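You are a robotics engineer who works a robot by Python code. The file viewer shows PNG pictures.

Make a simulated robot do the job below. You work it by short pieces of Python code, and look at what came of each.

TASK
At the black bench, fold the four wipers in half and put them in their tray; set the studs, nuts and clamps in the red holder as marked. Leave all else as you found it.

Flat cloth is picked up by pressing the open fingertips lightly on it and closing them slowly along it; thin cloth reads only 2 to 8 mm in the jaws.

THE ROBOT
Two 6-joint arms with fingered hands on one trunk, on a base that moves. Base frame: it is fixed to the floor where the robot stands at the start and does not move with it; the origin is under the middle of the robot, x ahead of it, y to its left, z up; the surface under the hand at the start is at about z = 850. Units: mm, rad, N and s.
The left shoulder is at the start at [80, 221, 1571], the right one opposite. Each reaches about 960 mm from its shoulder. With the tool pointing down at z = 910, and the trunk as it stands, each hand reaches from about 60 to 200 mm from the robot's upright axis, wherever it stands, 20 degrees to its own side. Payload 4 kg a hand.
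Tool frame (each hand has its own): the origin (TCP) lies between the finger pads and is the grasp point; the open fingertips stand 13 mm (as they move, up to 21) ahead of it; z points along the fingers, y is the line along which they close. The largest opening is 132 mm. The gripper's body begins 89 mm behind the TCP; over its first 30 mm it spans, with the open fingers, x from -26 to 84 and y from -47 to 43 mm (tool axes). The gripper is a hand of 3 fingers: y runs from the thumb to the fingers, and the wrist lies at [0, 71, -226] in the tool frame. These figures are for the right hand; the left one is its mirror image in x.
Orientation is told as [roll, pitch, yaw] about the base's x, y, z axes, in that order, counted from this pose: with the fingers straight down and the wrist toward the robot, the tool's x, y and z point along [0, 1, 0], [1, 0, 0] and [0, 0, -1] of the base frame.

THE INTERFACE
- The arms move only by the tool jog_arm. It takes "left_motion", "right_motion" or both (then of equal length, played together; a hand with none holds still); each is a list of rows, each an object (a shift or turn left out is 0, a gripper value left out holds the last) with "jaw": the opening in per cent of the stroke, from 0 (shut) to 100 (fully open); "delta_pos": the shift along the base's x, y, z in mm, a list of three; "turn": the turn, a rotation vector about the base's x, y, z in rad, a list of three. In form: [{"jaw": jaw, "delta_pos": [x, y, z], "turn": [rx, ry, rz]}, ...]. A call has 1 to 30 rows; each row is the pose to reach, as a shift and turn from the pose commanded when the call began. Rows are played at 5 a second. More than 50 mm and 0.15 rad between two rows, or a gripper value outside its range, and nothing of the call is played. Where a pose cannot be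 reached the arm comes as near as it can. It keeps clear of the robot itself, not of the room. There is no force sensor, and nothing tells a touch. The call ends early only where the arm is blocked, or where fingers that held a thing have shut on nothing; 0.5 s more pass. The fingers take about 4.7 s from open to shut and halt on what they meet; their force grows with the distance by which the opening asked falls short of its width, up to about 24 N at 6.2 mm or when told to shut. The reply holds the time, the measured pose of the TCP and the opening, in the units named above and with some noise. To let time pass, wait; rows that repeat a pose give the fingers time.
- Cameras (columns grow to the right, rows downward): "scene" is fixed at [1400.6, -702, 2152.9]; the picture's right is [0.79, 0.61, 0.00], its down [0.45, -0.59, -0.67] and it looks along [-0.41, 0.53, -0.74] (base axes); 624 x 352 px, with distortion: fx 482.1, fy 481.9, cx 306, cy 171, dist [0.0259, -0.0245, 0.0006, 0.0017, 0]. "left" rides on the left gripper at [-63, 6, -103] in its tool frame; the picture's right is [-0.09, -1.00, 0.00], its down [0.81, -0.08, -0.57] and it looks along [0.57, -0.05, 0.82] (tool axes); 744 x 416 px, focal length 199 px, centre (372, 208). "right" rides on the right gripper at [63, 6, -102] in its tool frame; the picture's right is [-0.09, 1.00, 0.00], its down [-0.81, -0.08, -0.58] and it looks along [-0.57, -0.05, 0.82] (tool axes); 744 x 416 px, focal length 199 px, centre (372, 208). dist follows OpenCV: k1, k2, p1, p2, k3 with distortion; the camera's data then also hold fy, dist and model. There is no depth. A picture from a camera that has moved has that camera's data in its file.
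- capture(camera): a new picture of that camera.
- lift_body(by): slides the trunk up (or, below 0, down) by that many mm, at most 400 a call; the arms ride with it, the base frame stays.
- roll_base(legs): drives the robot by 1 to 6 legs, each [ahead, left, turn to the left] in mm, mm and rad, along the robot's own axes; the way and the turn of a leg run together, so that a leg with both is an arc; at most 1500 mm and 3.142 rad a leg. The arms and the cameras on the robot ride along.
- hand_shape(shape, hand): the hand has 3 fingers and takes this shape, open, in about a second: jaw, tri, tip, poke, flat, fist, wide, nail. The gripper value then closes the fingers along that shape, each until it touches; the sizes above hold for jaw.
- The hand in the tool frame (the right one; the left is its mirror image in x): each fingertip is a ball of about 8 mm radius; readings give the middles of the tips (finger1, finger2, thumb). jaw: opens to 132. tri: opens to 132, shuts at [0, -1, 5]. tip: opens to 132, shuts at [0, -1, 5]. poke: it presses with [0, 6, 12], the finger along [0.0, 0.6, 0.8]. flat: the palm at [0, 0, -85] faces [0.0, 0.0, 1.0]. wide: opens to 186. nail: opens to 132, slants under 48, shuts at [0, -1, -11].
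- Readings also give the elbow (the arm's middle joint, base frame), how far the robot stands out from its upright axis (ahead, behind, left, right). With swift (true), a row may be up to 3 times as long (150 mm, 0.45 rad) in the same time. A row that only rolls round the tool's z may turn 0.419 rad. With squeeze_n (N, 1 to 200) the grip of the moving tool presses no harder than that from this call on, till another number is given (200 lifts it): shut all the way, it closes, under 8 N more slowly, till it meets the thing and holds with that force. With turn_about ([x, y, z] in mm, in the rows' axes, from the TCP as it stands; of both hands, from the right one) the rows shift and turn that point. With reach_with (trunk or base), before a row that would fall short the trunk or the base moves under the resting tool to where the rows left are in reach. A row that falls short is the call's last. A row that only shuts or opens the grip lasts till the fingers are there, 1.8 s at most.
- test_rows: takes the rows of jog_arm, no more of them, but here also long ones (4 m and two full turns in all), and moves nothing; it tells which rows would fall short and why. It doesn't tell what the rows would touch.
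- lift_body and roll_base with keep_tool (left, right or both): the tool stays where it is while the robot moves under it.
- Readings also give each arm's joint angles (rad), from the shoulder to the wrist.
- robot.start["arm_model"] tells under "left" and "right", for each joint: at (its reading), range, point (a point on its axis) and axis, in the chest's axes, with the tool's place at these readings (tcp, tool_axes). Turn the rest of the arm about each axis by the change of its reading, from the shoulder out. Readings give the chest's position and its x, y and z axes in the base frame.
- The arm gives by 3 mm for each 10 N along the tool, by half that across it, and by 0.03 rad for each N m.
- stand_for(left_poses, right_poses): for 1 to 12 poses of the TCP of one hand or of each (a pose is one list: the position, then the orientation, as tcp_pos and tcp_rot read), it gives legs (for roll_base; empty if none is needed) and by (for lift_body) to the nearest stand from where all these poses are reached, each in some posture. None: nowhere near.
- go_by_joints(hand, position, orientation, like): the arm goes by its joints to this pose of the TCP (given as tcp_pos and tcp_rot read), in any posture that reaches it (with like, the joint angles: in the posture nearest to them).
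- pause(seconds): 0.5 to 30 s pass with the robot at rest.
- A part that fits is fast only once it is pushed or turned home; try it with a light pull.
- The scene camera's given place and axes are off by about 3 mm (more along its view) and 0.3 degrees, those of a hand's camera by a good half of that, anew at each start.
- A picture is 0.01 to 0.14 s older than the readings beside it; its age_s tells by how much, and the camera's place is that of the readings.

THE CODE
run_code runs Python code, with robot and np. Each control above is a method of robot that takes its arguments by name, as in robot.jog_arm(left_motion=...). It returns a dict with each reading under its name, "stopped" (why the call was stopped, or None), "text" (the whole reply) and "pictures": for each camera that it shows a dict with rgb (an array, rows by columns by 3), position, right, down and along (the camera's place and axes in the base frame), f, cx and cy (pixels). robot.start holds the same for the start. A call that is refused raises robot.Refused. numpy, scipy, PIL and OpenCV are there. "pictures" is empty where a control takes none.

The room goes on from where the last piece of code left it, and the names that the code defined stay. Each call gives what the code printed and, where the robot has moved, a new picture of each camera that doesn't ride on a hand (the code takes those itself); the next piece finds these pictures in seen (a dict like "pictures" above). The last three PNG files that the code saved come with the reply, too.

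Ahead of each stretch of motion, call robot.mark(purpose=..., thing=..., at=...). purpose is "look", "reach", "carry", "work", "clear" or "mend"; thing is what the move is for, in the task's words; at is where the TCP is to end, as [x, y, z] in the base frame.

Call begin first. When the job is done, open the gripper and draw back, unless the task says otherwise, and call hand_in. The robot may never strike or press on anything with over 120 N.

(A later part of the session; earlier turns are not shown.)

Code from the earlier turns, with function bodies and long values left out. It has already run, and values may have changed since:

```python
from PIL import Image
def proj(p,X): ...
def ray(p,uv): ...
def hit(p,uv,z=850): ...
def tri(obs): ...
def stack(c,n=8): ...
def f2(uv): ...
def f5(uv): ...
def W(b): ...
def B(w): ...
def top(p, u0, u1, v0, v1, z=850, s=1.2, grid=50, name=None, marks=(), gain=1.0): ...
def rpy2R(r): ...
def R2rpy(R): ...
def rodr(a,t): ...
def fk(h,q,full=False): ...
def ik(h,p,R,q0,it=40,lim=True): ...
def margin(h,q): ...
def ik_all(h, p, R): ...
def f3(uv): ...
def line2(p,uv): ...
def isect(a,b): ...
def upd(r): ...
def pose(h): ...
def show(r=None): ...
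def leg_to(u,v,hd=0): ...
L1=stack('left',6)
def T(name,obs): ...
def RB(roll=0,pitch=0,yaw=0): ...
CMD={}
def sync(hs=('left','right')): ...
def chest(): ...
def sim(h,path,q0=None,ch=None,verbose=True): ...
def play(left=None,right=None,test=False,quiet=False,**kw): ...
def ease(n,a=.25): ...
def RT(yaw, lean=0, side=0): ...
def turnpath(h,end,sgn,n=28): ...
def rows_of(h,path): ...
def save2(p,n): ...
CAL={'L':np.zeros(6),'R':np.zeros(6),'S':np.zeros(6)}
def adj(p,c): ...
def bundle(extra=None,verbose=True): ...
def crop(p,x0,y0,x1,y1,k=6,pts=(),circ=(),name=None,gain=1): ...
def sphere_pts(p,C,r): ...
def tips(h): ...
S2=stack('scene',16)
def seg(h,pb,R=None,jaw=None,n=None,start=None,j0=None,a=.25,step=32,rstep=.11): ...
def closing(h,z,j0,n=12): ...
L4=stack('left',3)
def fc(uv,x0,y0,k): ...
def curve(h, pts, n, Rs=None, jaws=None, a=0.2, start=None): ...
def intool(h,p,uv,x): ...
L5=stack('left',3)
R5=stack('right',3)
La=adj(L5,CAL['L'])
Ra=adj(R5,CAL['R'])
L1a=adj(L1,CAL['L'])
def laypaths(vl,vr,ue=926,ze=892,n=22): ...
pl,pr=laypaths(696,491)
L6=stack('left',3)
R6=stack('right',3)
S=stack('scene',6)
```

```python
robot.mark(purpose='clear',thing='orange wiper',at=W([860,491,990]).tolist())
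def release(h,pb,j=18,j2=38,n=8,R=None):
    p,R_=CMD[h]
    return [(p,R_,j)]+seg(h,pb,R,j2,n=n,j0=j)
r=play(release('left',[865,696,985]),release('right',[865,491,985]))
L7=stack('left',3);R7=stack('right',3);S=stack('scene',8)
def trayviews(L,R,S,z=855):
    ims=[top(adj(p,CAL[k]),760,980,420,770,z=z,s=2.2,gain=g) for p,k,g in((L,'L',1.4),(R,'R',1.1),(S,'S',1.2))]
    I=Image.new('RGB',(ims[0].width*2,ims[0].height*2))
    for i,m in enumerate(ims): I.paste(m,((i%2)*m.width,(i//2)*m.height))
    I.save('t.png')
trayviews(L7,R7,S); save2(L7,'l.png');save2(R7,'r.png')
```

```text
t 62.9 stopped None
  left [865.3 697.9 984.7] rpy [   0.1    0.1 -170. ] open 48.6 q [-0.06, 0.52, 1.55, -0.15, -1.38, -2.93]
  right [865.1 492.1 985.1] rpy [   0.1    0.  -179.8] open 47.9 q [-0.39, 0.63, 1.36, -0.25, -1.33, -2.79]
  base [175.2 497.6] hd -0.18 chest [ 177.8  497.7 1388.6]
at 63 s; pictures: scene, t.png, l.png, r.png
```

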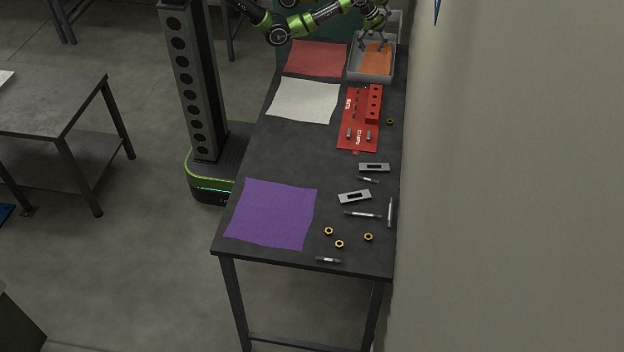

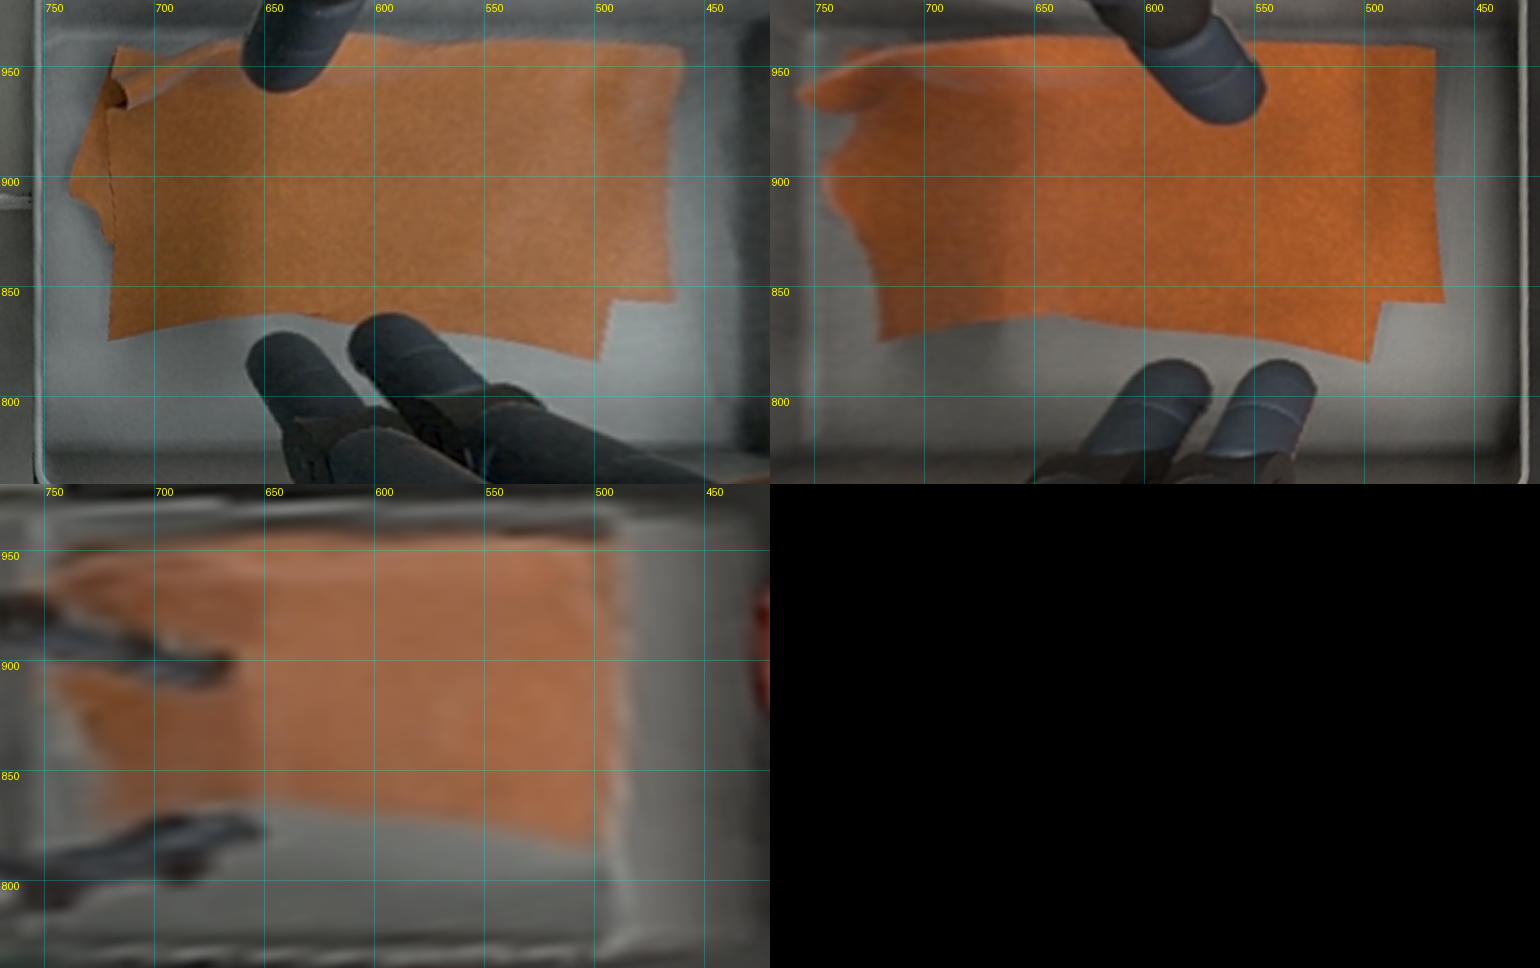

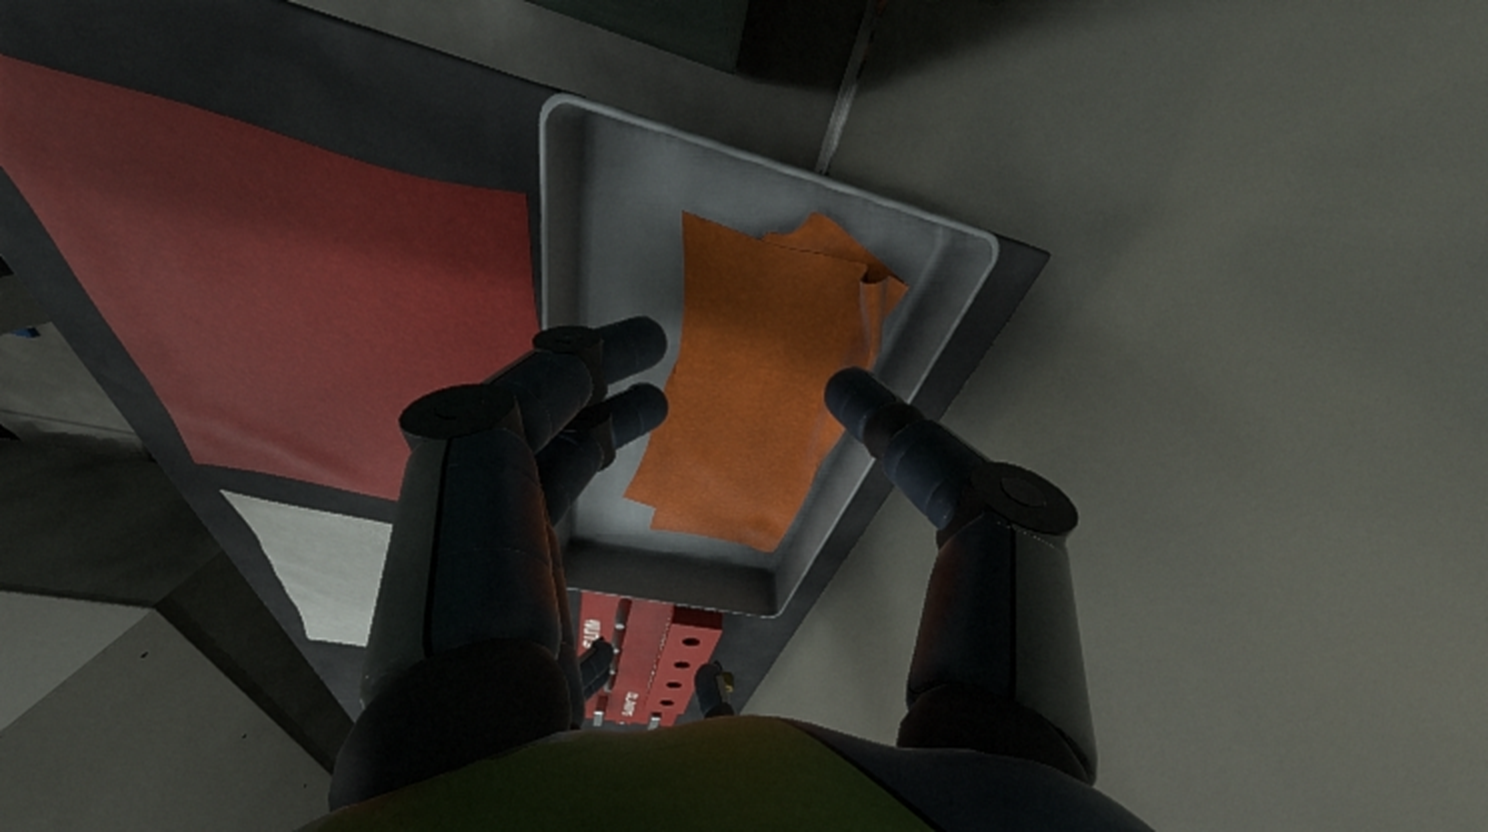

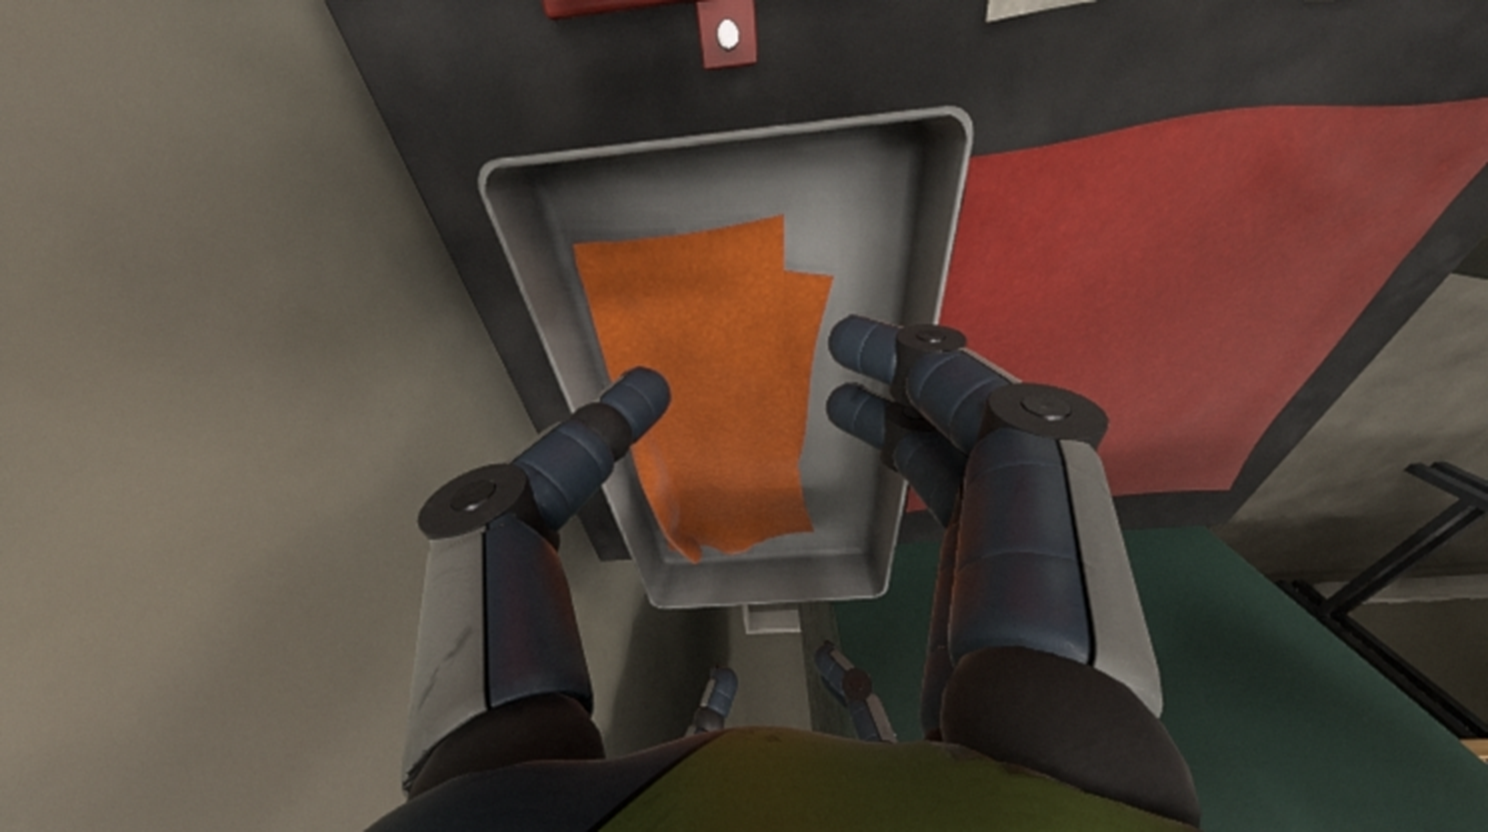

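```python
L7=stack('left',12)
crop(L7,325,90,475,180,k=10,name='a.png',gain=1.9)
crop(L6,210,85,420,200,k=7,name='b.png',gain=1.9)
crop(L4,330,90,420,200,k=9,name='c.png',gain=1.5)
```

```text
at 63 s; pictures: a.png, b.png, c.png
```

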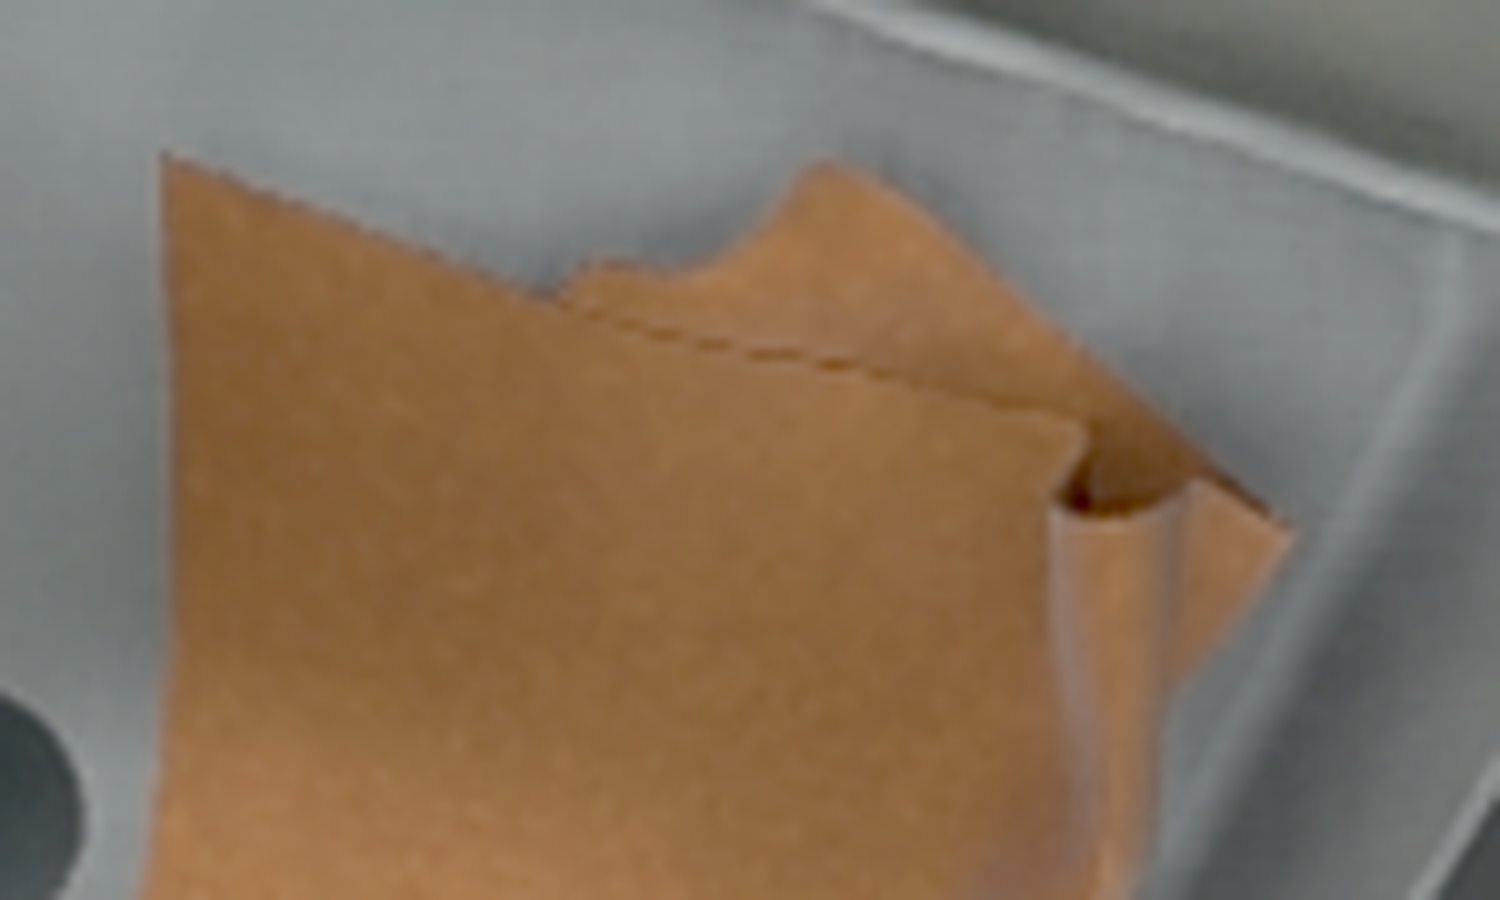

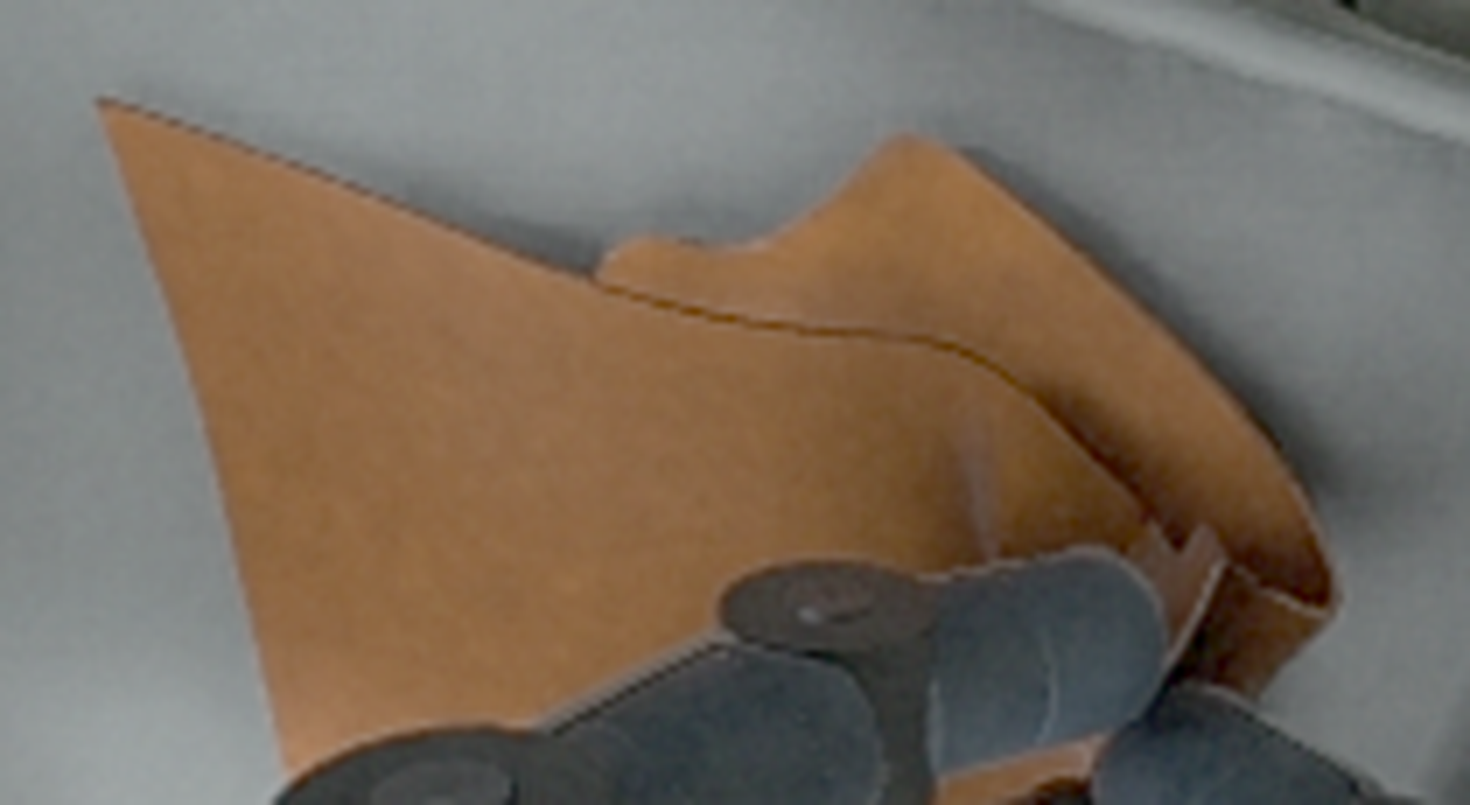

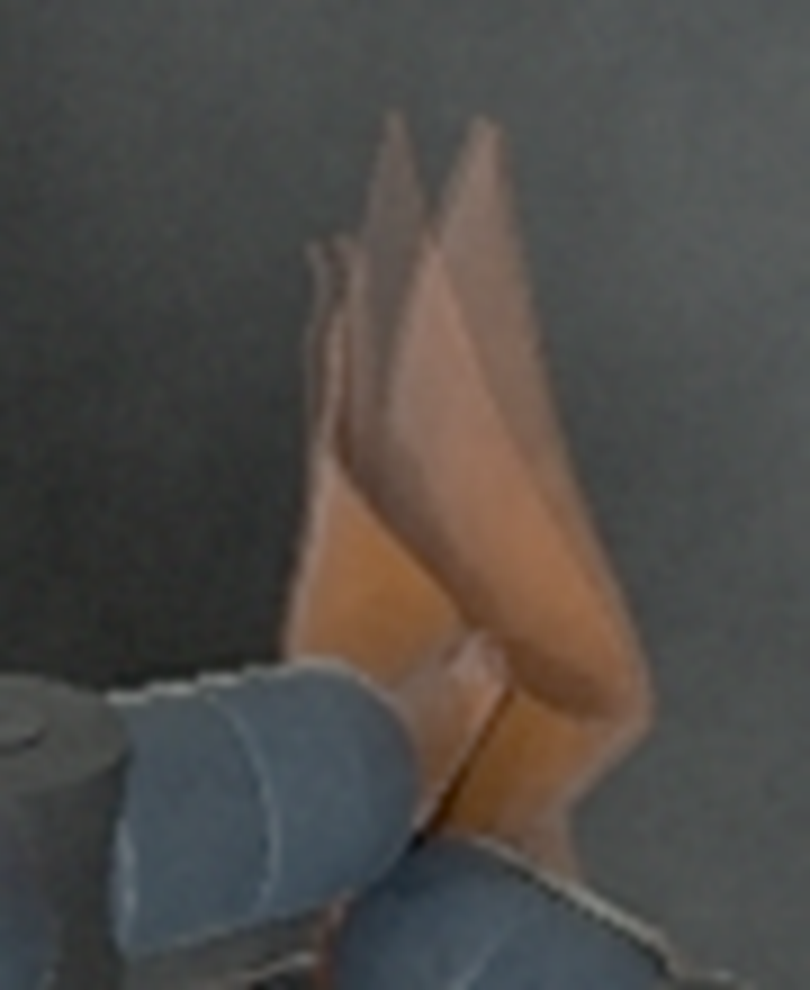

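```python
La=adj(L7,CAL['L']);Ra=adj(R7,CAL['R'])
T('top left',[(La,f2((682,210))),(Ra,f2((812,530)))])
T('top right',[(La,f2((651,528))),(Ra,f2((783,214)))])
T('bot right',[(La,f2((624,495))),(Ra,f2((833,276)))])
T('fold right',[(La,f2((773,552))),(Ra,f2((574,243)))])
for h,v,y in(('left',709,-170),('right',477,180)):
    sim(h,curve(h,[[850,v,865],[830,v,1000],[790,v,1135],[955,v,990],[825,v,875]],40,Rs=[RT(y)]*5))
```

```text
top left [825.1 720.7 853.4] [[0.2, 0.1], [0.1, 0.0]]
top right [843.  463.4 854.2] [[-0.4, -0.0], [-0.7, 0.1]]
bot right [815.5 498.1 853.5] [[-0.6, -0.0], [-0.8, 0.1]]
fold right [955.5 466.5 859.5] [[-0.4, -0.2], [-0.8, 0.2]]
left err 0.0120 maxstep 0.13 margins [1.81, 1.37, 0.62, 2.71, 0.16, 0.0] end [-0.04, 0.34, 1.49, -0.15, -1.15, -2.91] min|j6| 1.09
right err 0.0001 maxstep 0.15 margins [1.46, 1.25, 0.78, 2.59, 0.21, 0.12] end [-0.38, 0.46, 1.32, -0.27, -1.13, -2.73] min|j6| 1.05
at 63 s; pictures: none, as the robot has not moved
```

```python
def pinch(pl_,pr_,yl,yr,jaw,zc,press=4.5,lean=-1.2,n=8,j0=38,via=None):
    ps=[]
    for h,p,y in(('left',pl_,yl),('right',pr_,yr)):
        R=RT(y,lean)
        pts=([via[h]] if via else [])+[[p[0],p[1],zc+25],[p[0],p[1],zc+3]]
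        a=curve(h,pts,n,Rs=[R]*len(pts))
        a=[(q,R_,j0+(jaw-j0)*min(1,(i+1)/(n-3))) for i,(q,R_,_) in enumerate(a)]
        a+=[(W([p[0],p[1],zc-press*.4]),R,jaw),(W([p[0],p[1],zc-press]),R,jaw)]
        ps.append(a)
    sim('left',ps[0]);sim('right',ps[1])
    r=play(*ps); print(r['left_fingertips'],r['right_fingertips'])
    return r
def shut2():
    r=play([CMD['left']+(0,)],[CMD['right']+(0,)]); print(r['left_fingertips'],r['right_fingertips']); return r
def pics(n=3,g=(1.4,1.0)):
    global L,R
    L=stack('left',n);R=stack('right',n)
    crop(L,0,0,744,416,k=2,name='l.png',gain=g[0]);crop(R,0,0,744,416,k=2,name='r.png',gain=g[1])
robot.mark(purpose='mend',thing='orange wiper',at=W([868,477,864]).tolist())
CMD['left']=(CMD['left'][0]+W([0,2,0]),CMD['left'][1]);CMD['right']=(CMD['right'][0]+W([0,1.3,0]),CMD['right'][1])
pinch([851,708],[868,477],-167,180,15,868)
shut2(); pics()
```

```text
left err 0.0000 maxstep 0.04 margins [1.82, 1.58, 1.04, 2.67, 0.65, 0.07] end [-0.04, 0.43, 1.33, -0.19, -1.11, -2.84] min|j6| 1.11
right err 0.0000 maxstep 0.04 margins [1.49, 1.53, 1.02, 2.61, 0.7, 0.22] end [-0.35, 0.6, 1.06, -0.26, -1.02, -2.73] min|j6| 1.02
t 65.4 stopped None
  left [851.8 707.3 869.6] rpy [  -0.3   -0.5 -167.3] open 19.7 q [-0.05, 0.42, 1.36, -0.2, -1.12, -2.84]
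  right [868.8 477.3 869.4] rpy [   0.2   -0.8 -179.9] open 20.1 q [-0.36, 0.59, 1.09, -0.26, -1.04, -2.74]
  base [175.2 497.6] hd -0.18 chest [ 174.5  497.2 1388.8]
[[-11.8, 17.4, 5.0], [11.6, 18.3, 5.1], [-0.3, -17.1, 3.7]] [[12.3, 17.5, 5.0], [-12.2, 18.0, 5.1], [0.2, -18.2, 3.6]]
t 67.3 stopped None
  left [852.6 706.5 868.6] rpy [  -0.2   -0.7 -167.3] open 0.0 q [-0.05, 0.42, 1.35, -0.2, -1.12, -2.84]
  right [869.6 478.6 869. ] rpy [   0.1   -0.9 -179.8] open 0.0 q [-0.36, 0.59, 1.09, -0.26, -1.04, -2.73]
  base [175.2 497.6] hd -0.18 chest [ 175.3  497.4 1388.6]
[[-12.3, 3.7, 4.1], [11.8, 2.9, 4.1], [0.5, -7.9, 2.9]] [[11.3, 1.7, 5.1], [-12.3, 3.4, 3.5], [-0.2, -7.1, 3.5]]
at 67 s; pictures: scene, l.png, r.png
```

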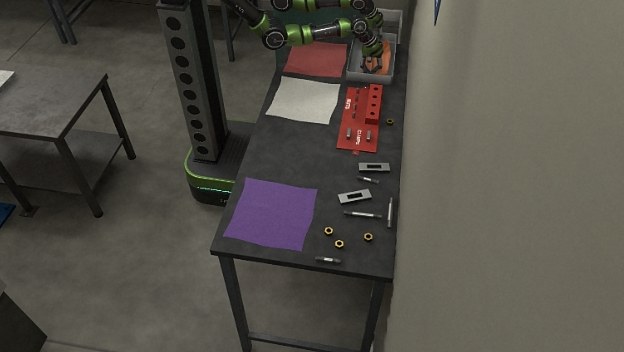

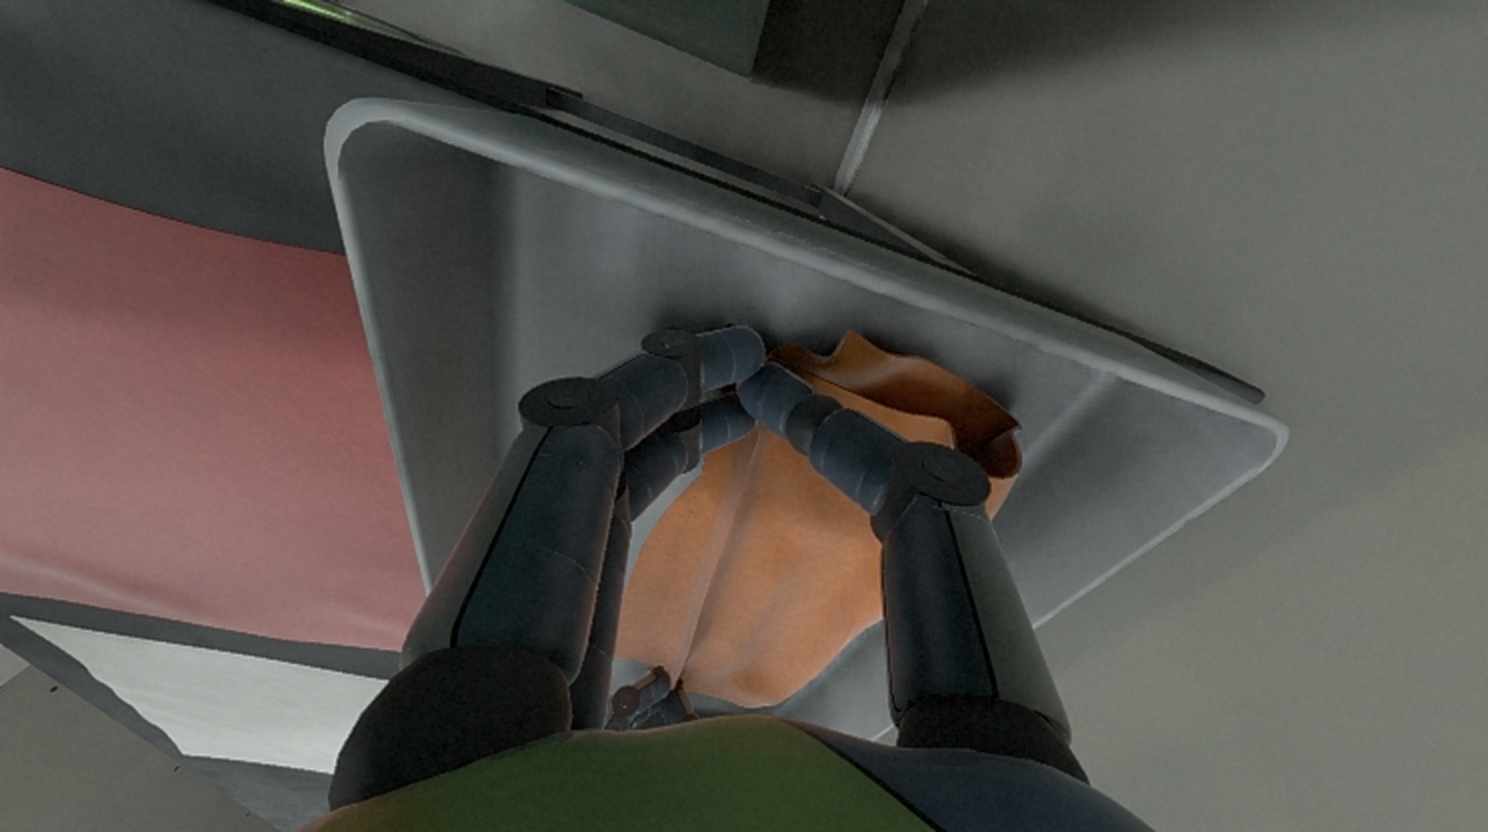

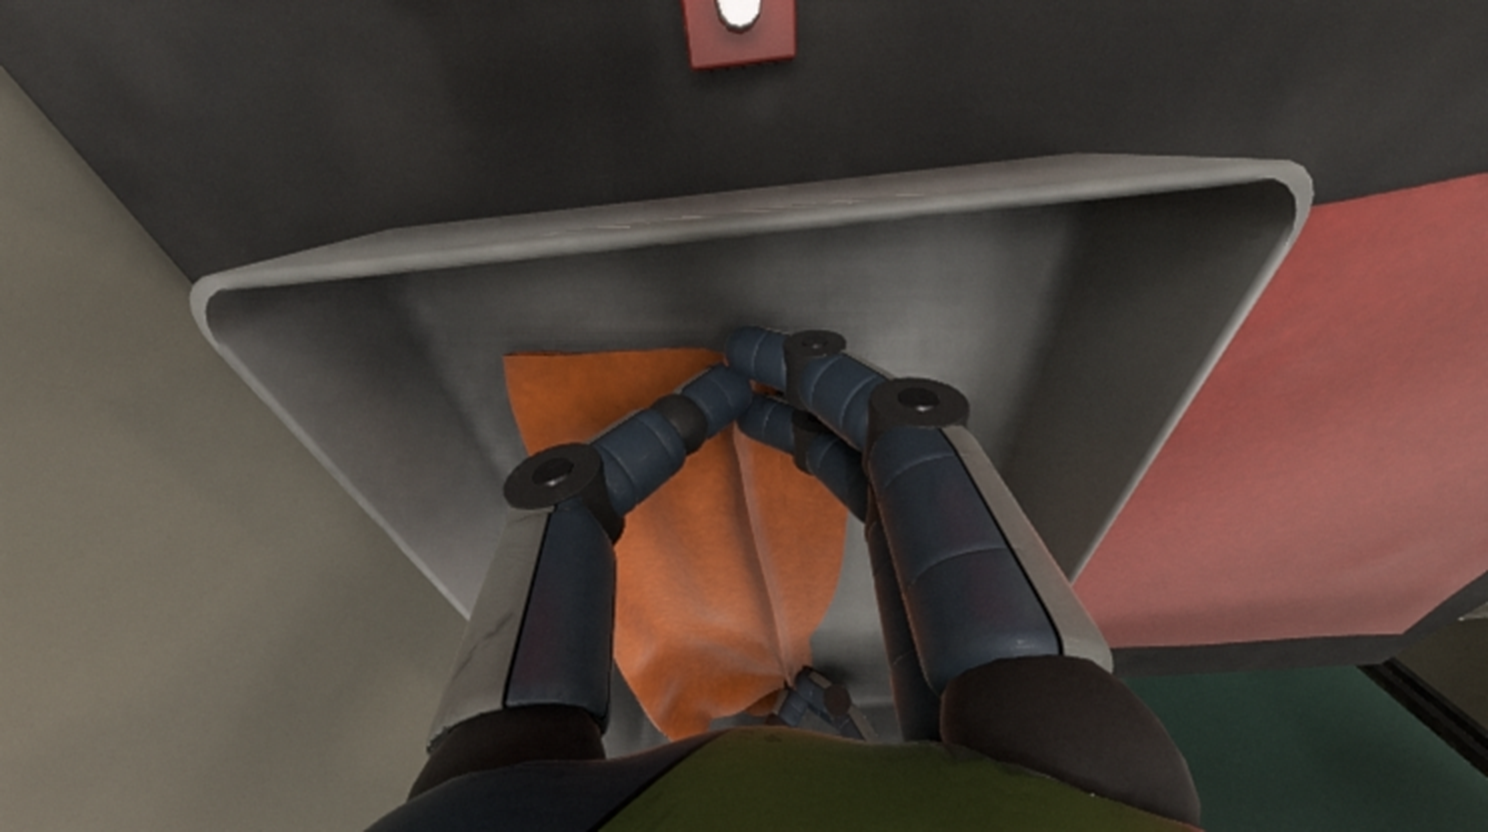

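```python
robot.mark(purpose='mend',thing='orange wiper',at=W([800,477,1130]).tolist())
r=play(seg('left',[853,708,910],RT(-167),n=5),seg('right',[865,477,910],RT(180),n=5)); print(r['left_fingertips'],r['right_fingertips']); pics()
```

```text
t 68.8 stopped None
  left [853.1 706.7 910.1] rpy [  -0.1   -0.1 -166.8] open 0.0 q [-0.05, 0.43, 1.47, -0.19, -1.22, -2.86]
  right [864.6 477.8 910.8] rpy [  -0.1    0.  -179.7] open 0.0 q [-0.36, 0.56, 1.25, -0.24, -1.16, -2.77]
  base [175.2 497.6] hd -0.18 chest [ 177.7  497.7 1388.6]
[[-12.3, 3.7, 4.1], [11.8, 2.9, 4.1], [-0.5, -6.2, 3.7]] [[12.3, 1.9, 6.1], [-11.9, 2.6, 4.3], [-0.2, -7.1, 3.5]]
at 69 s; pictures: scene, l.png, r.png
```

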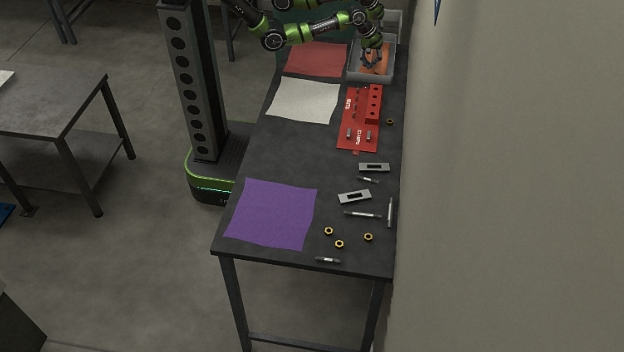

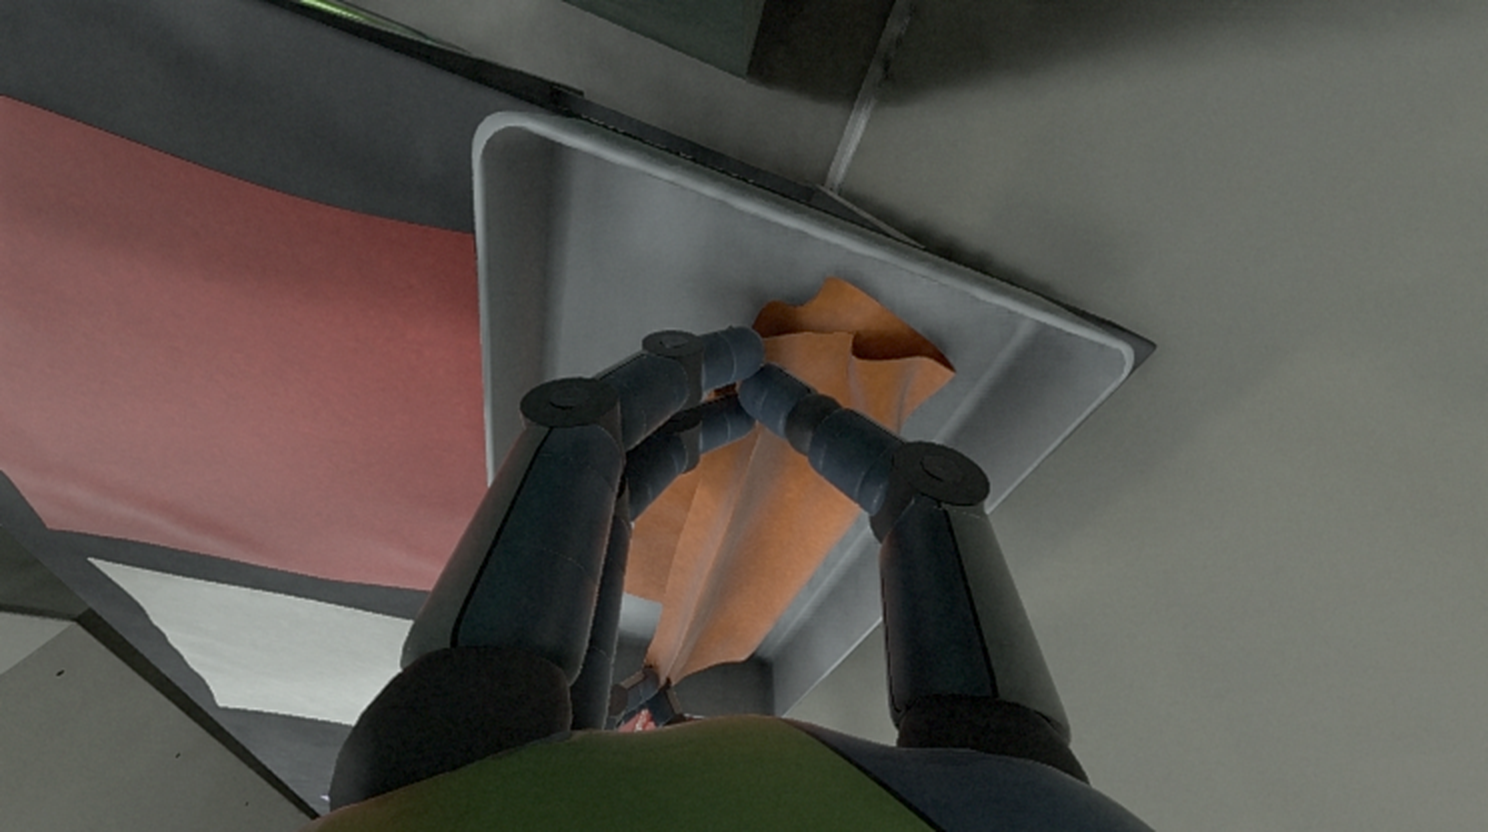

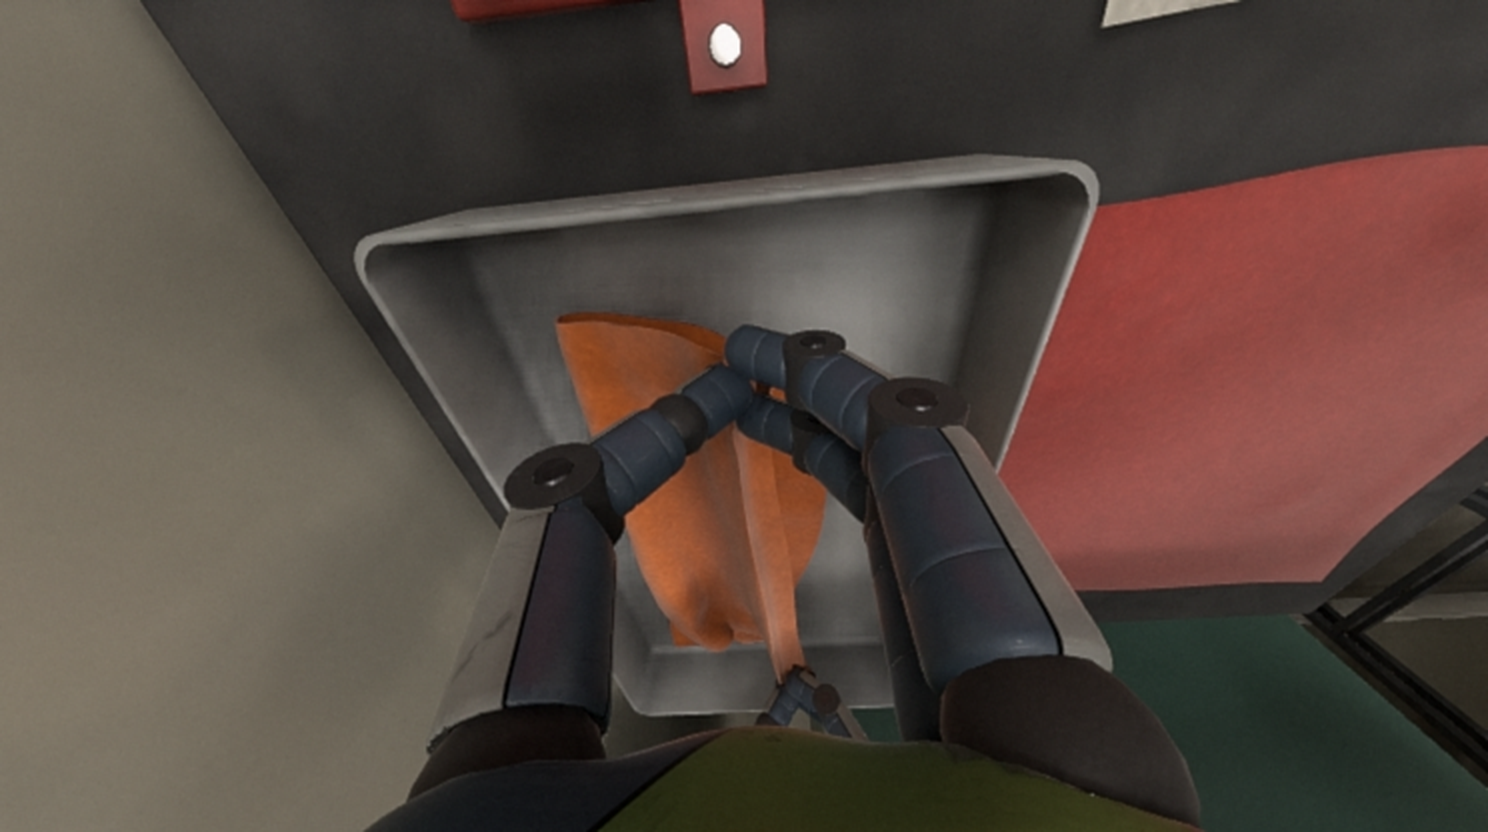

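```python
pl=curve('left',[[845,707,1000],[805,707,1130]],14,Rs=[RT(-165)]*2);pr=curve('right',[[848,477,1000],[805,477,1130]],14,Rs=[RT(178)]*2)
sim('left',pl);sim('right',pr)
t=play(pl,pr,test=True)
if 'short' not in t['text']:
    r=play(pl,pr); pics(1); S=stack('scene',2); crop(S,310,0,430,110,k=9,name='s.png')
```

```text
left err 0.0000 maxstep 0.05 margins [1.81, 1.55, 0.69, 2.65, 0.19, 0.06] end [-0.05, 0.62, 1.88, -0.21, -1.82, -2.94] min|j6| 1.23
right err 0.0000 maxstep 0.05 margins [1.46, 1.47, 0.84, 2.58, 0.25, 0.15] end [-0.4, 0.69, 1.72, -0.28, -1.76, -2.85] min|j6| 1.16
every row is in reach
left fingertips at the last pose, as now bent (base frame): [[372.0, 1006.0, 1126.0], [389.0, 989.0, 1126.0], [387.0, 1004.0, 1127.0]]
right fingertips at the last pose, as now bent (base frame): [[493.0, 786.0, 1124.0], [483.0, 808.0, 1126.0], [496.0, 801.0, 1127.0]]
t 72.1 stopped None
  left [ 805.2  706.  1129.9] rpy [   0.1   -0.1 -165.3] open 0.0 q [-0.06, 0.61, 1.9, -0.21, -1.83, -2.95]
  right [ 805.8  477.6 1130.9] rpy [  0.3  -0.2 178.2] open 0.0 q [-0.41, 0.69, 1.74, -0.28, -1.77, -2.86]
  base [175.2 497.6] hd -0.18 chest [ 177.9  497.8 1388.6]
at 74 s; pictures: scene, l.png, r.png, s.png
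```

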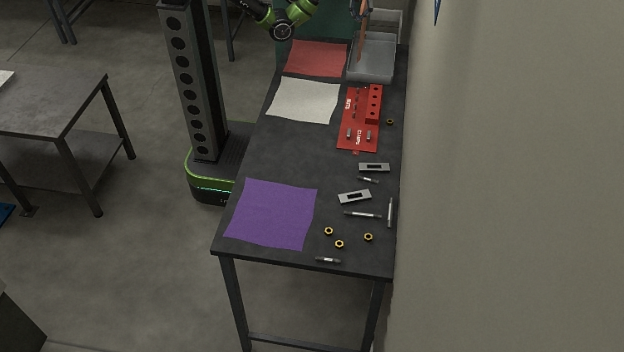

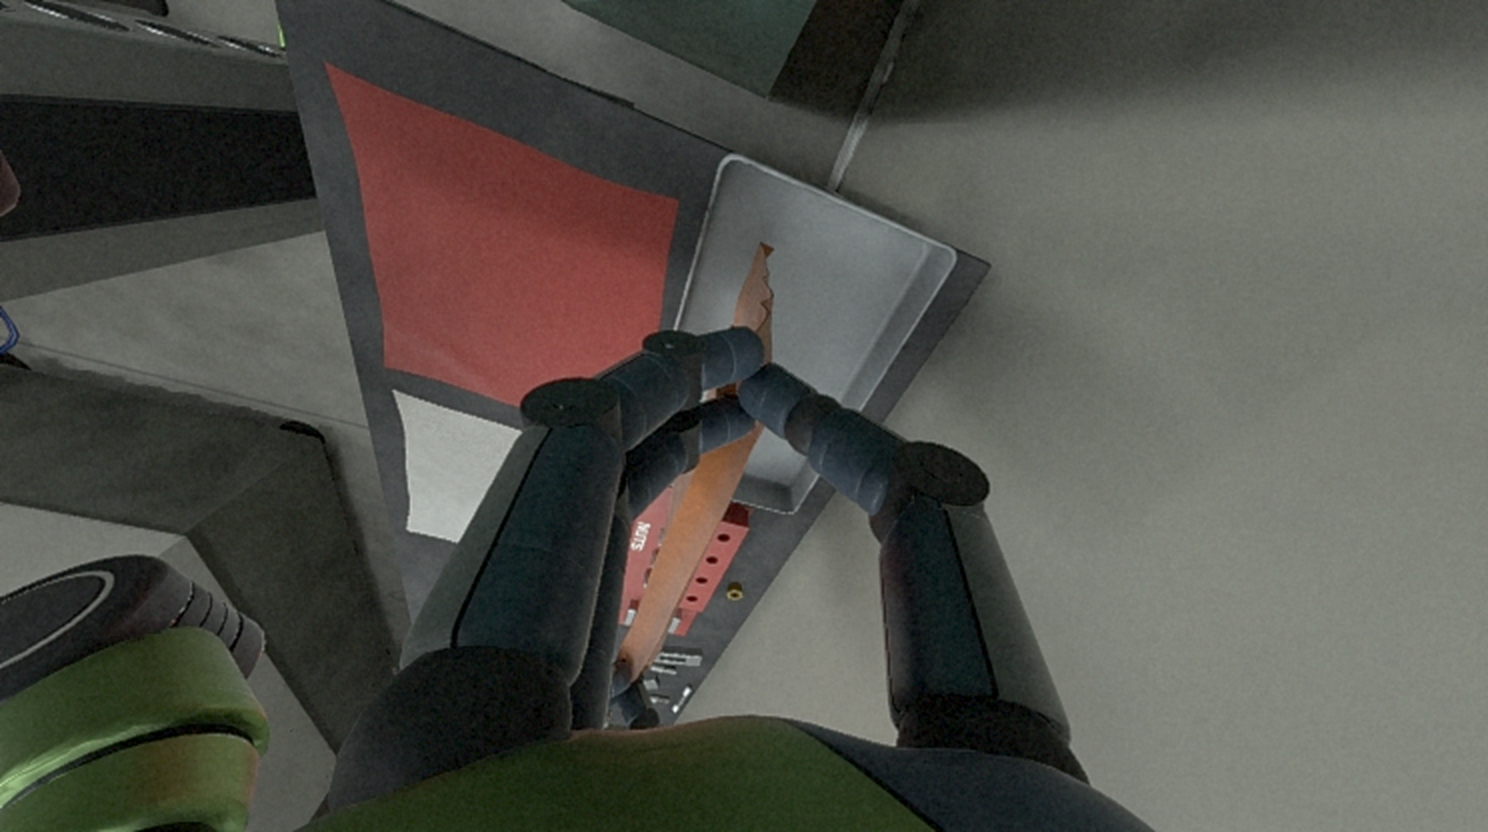

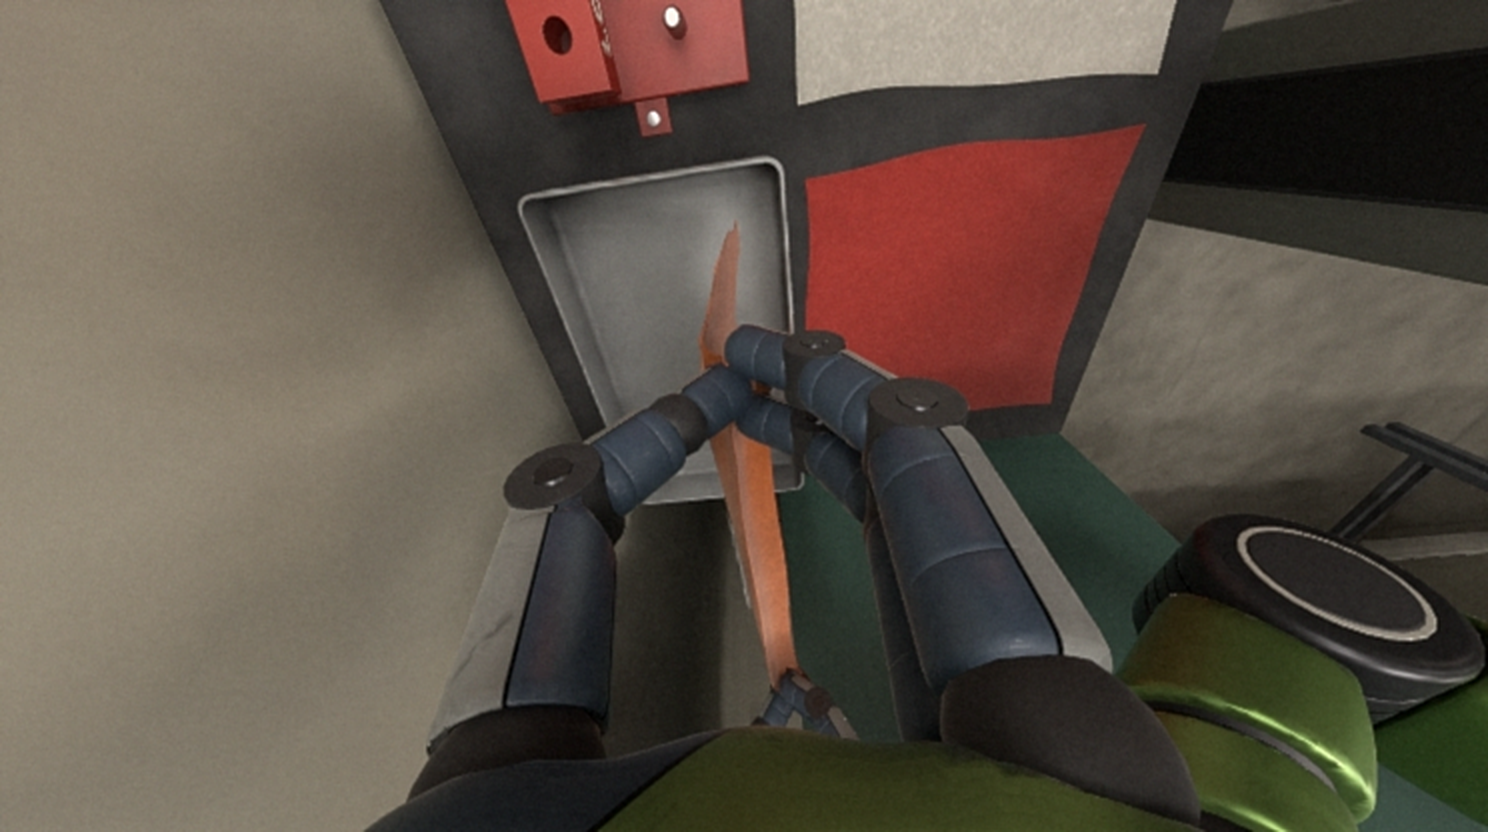

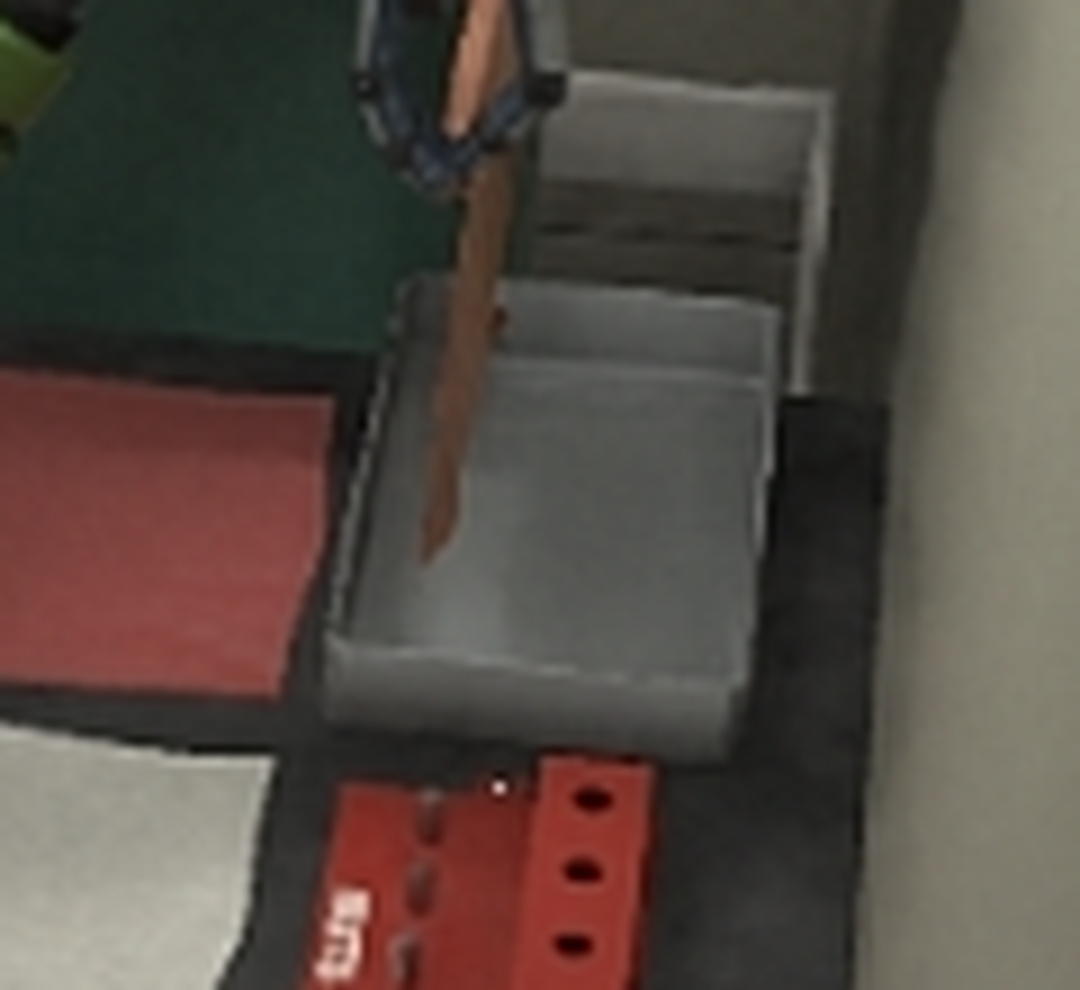

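```python
L=stack('left',10);R=stack('right',6);S=stack('scene',10)
La=adj(L,CAL['L']);Ra=adj(R,CAL['R']);Sa=adj(S,CAL['S'])
crop(L,350,105,420,185,k=12,name='a.png',gain=1.6);crop(R,330,100,400,190,k=11,name='b.png',gain=1.2);crop(S,340,20,390,75,k=18,name='c.png',gain=1.4)
T('BR',[(Ra,f2((735,222))),(Sa,fc((424,568),310,0,9))])
T('BL',[(La,f2((762,241))),(Sa,fc((500,335),310,0,9))])
T('BL2',[(La,f2((773,249))),(Sa,fc((506,315),310,0,9))])
```

```text
BR [810.6 460.5 925.1] [[-0.8, 0.2], [-0.3, 0.0]]
BL [822.2 708.5 896.3] [[2.3, 0.7], [-0.8, 0.0]]
BL2 [827.6 708.  909. ] [[0.3, 0.1], [-0.1, 0.0]]
at 74 s; pictures: a.png, b.png, c.png
```

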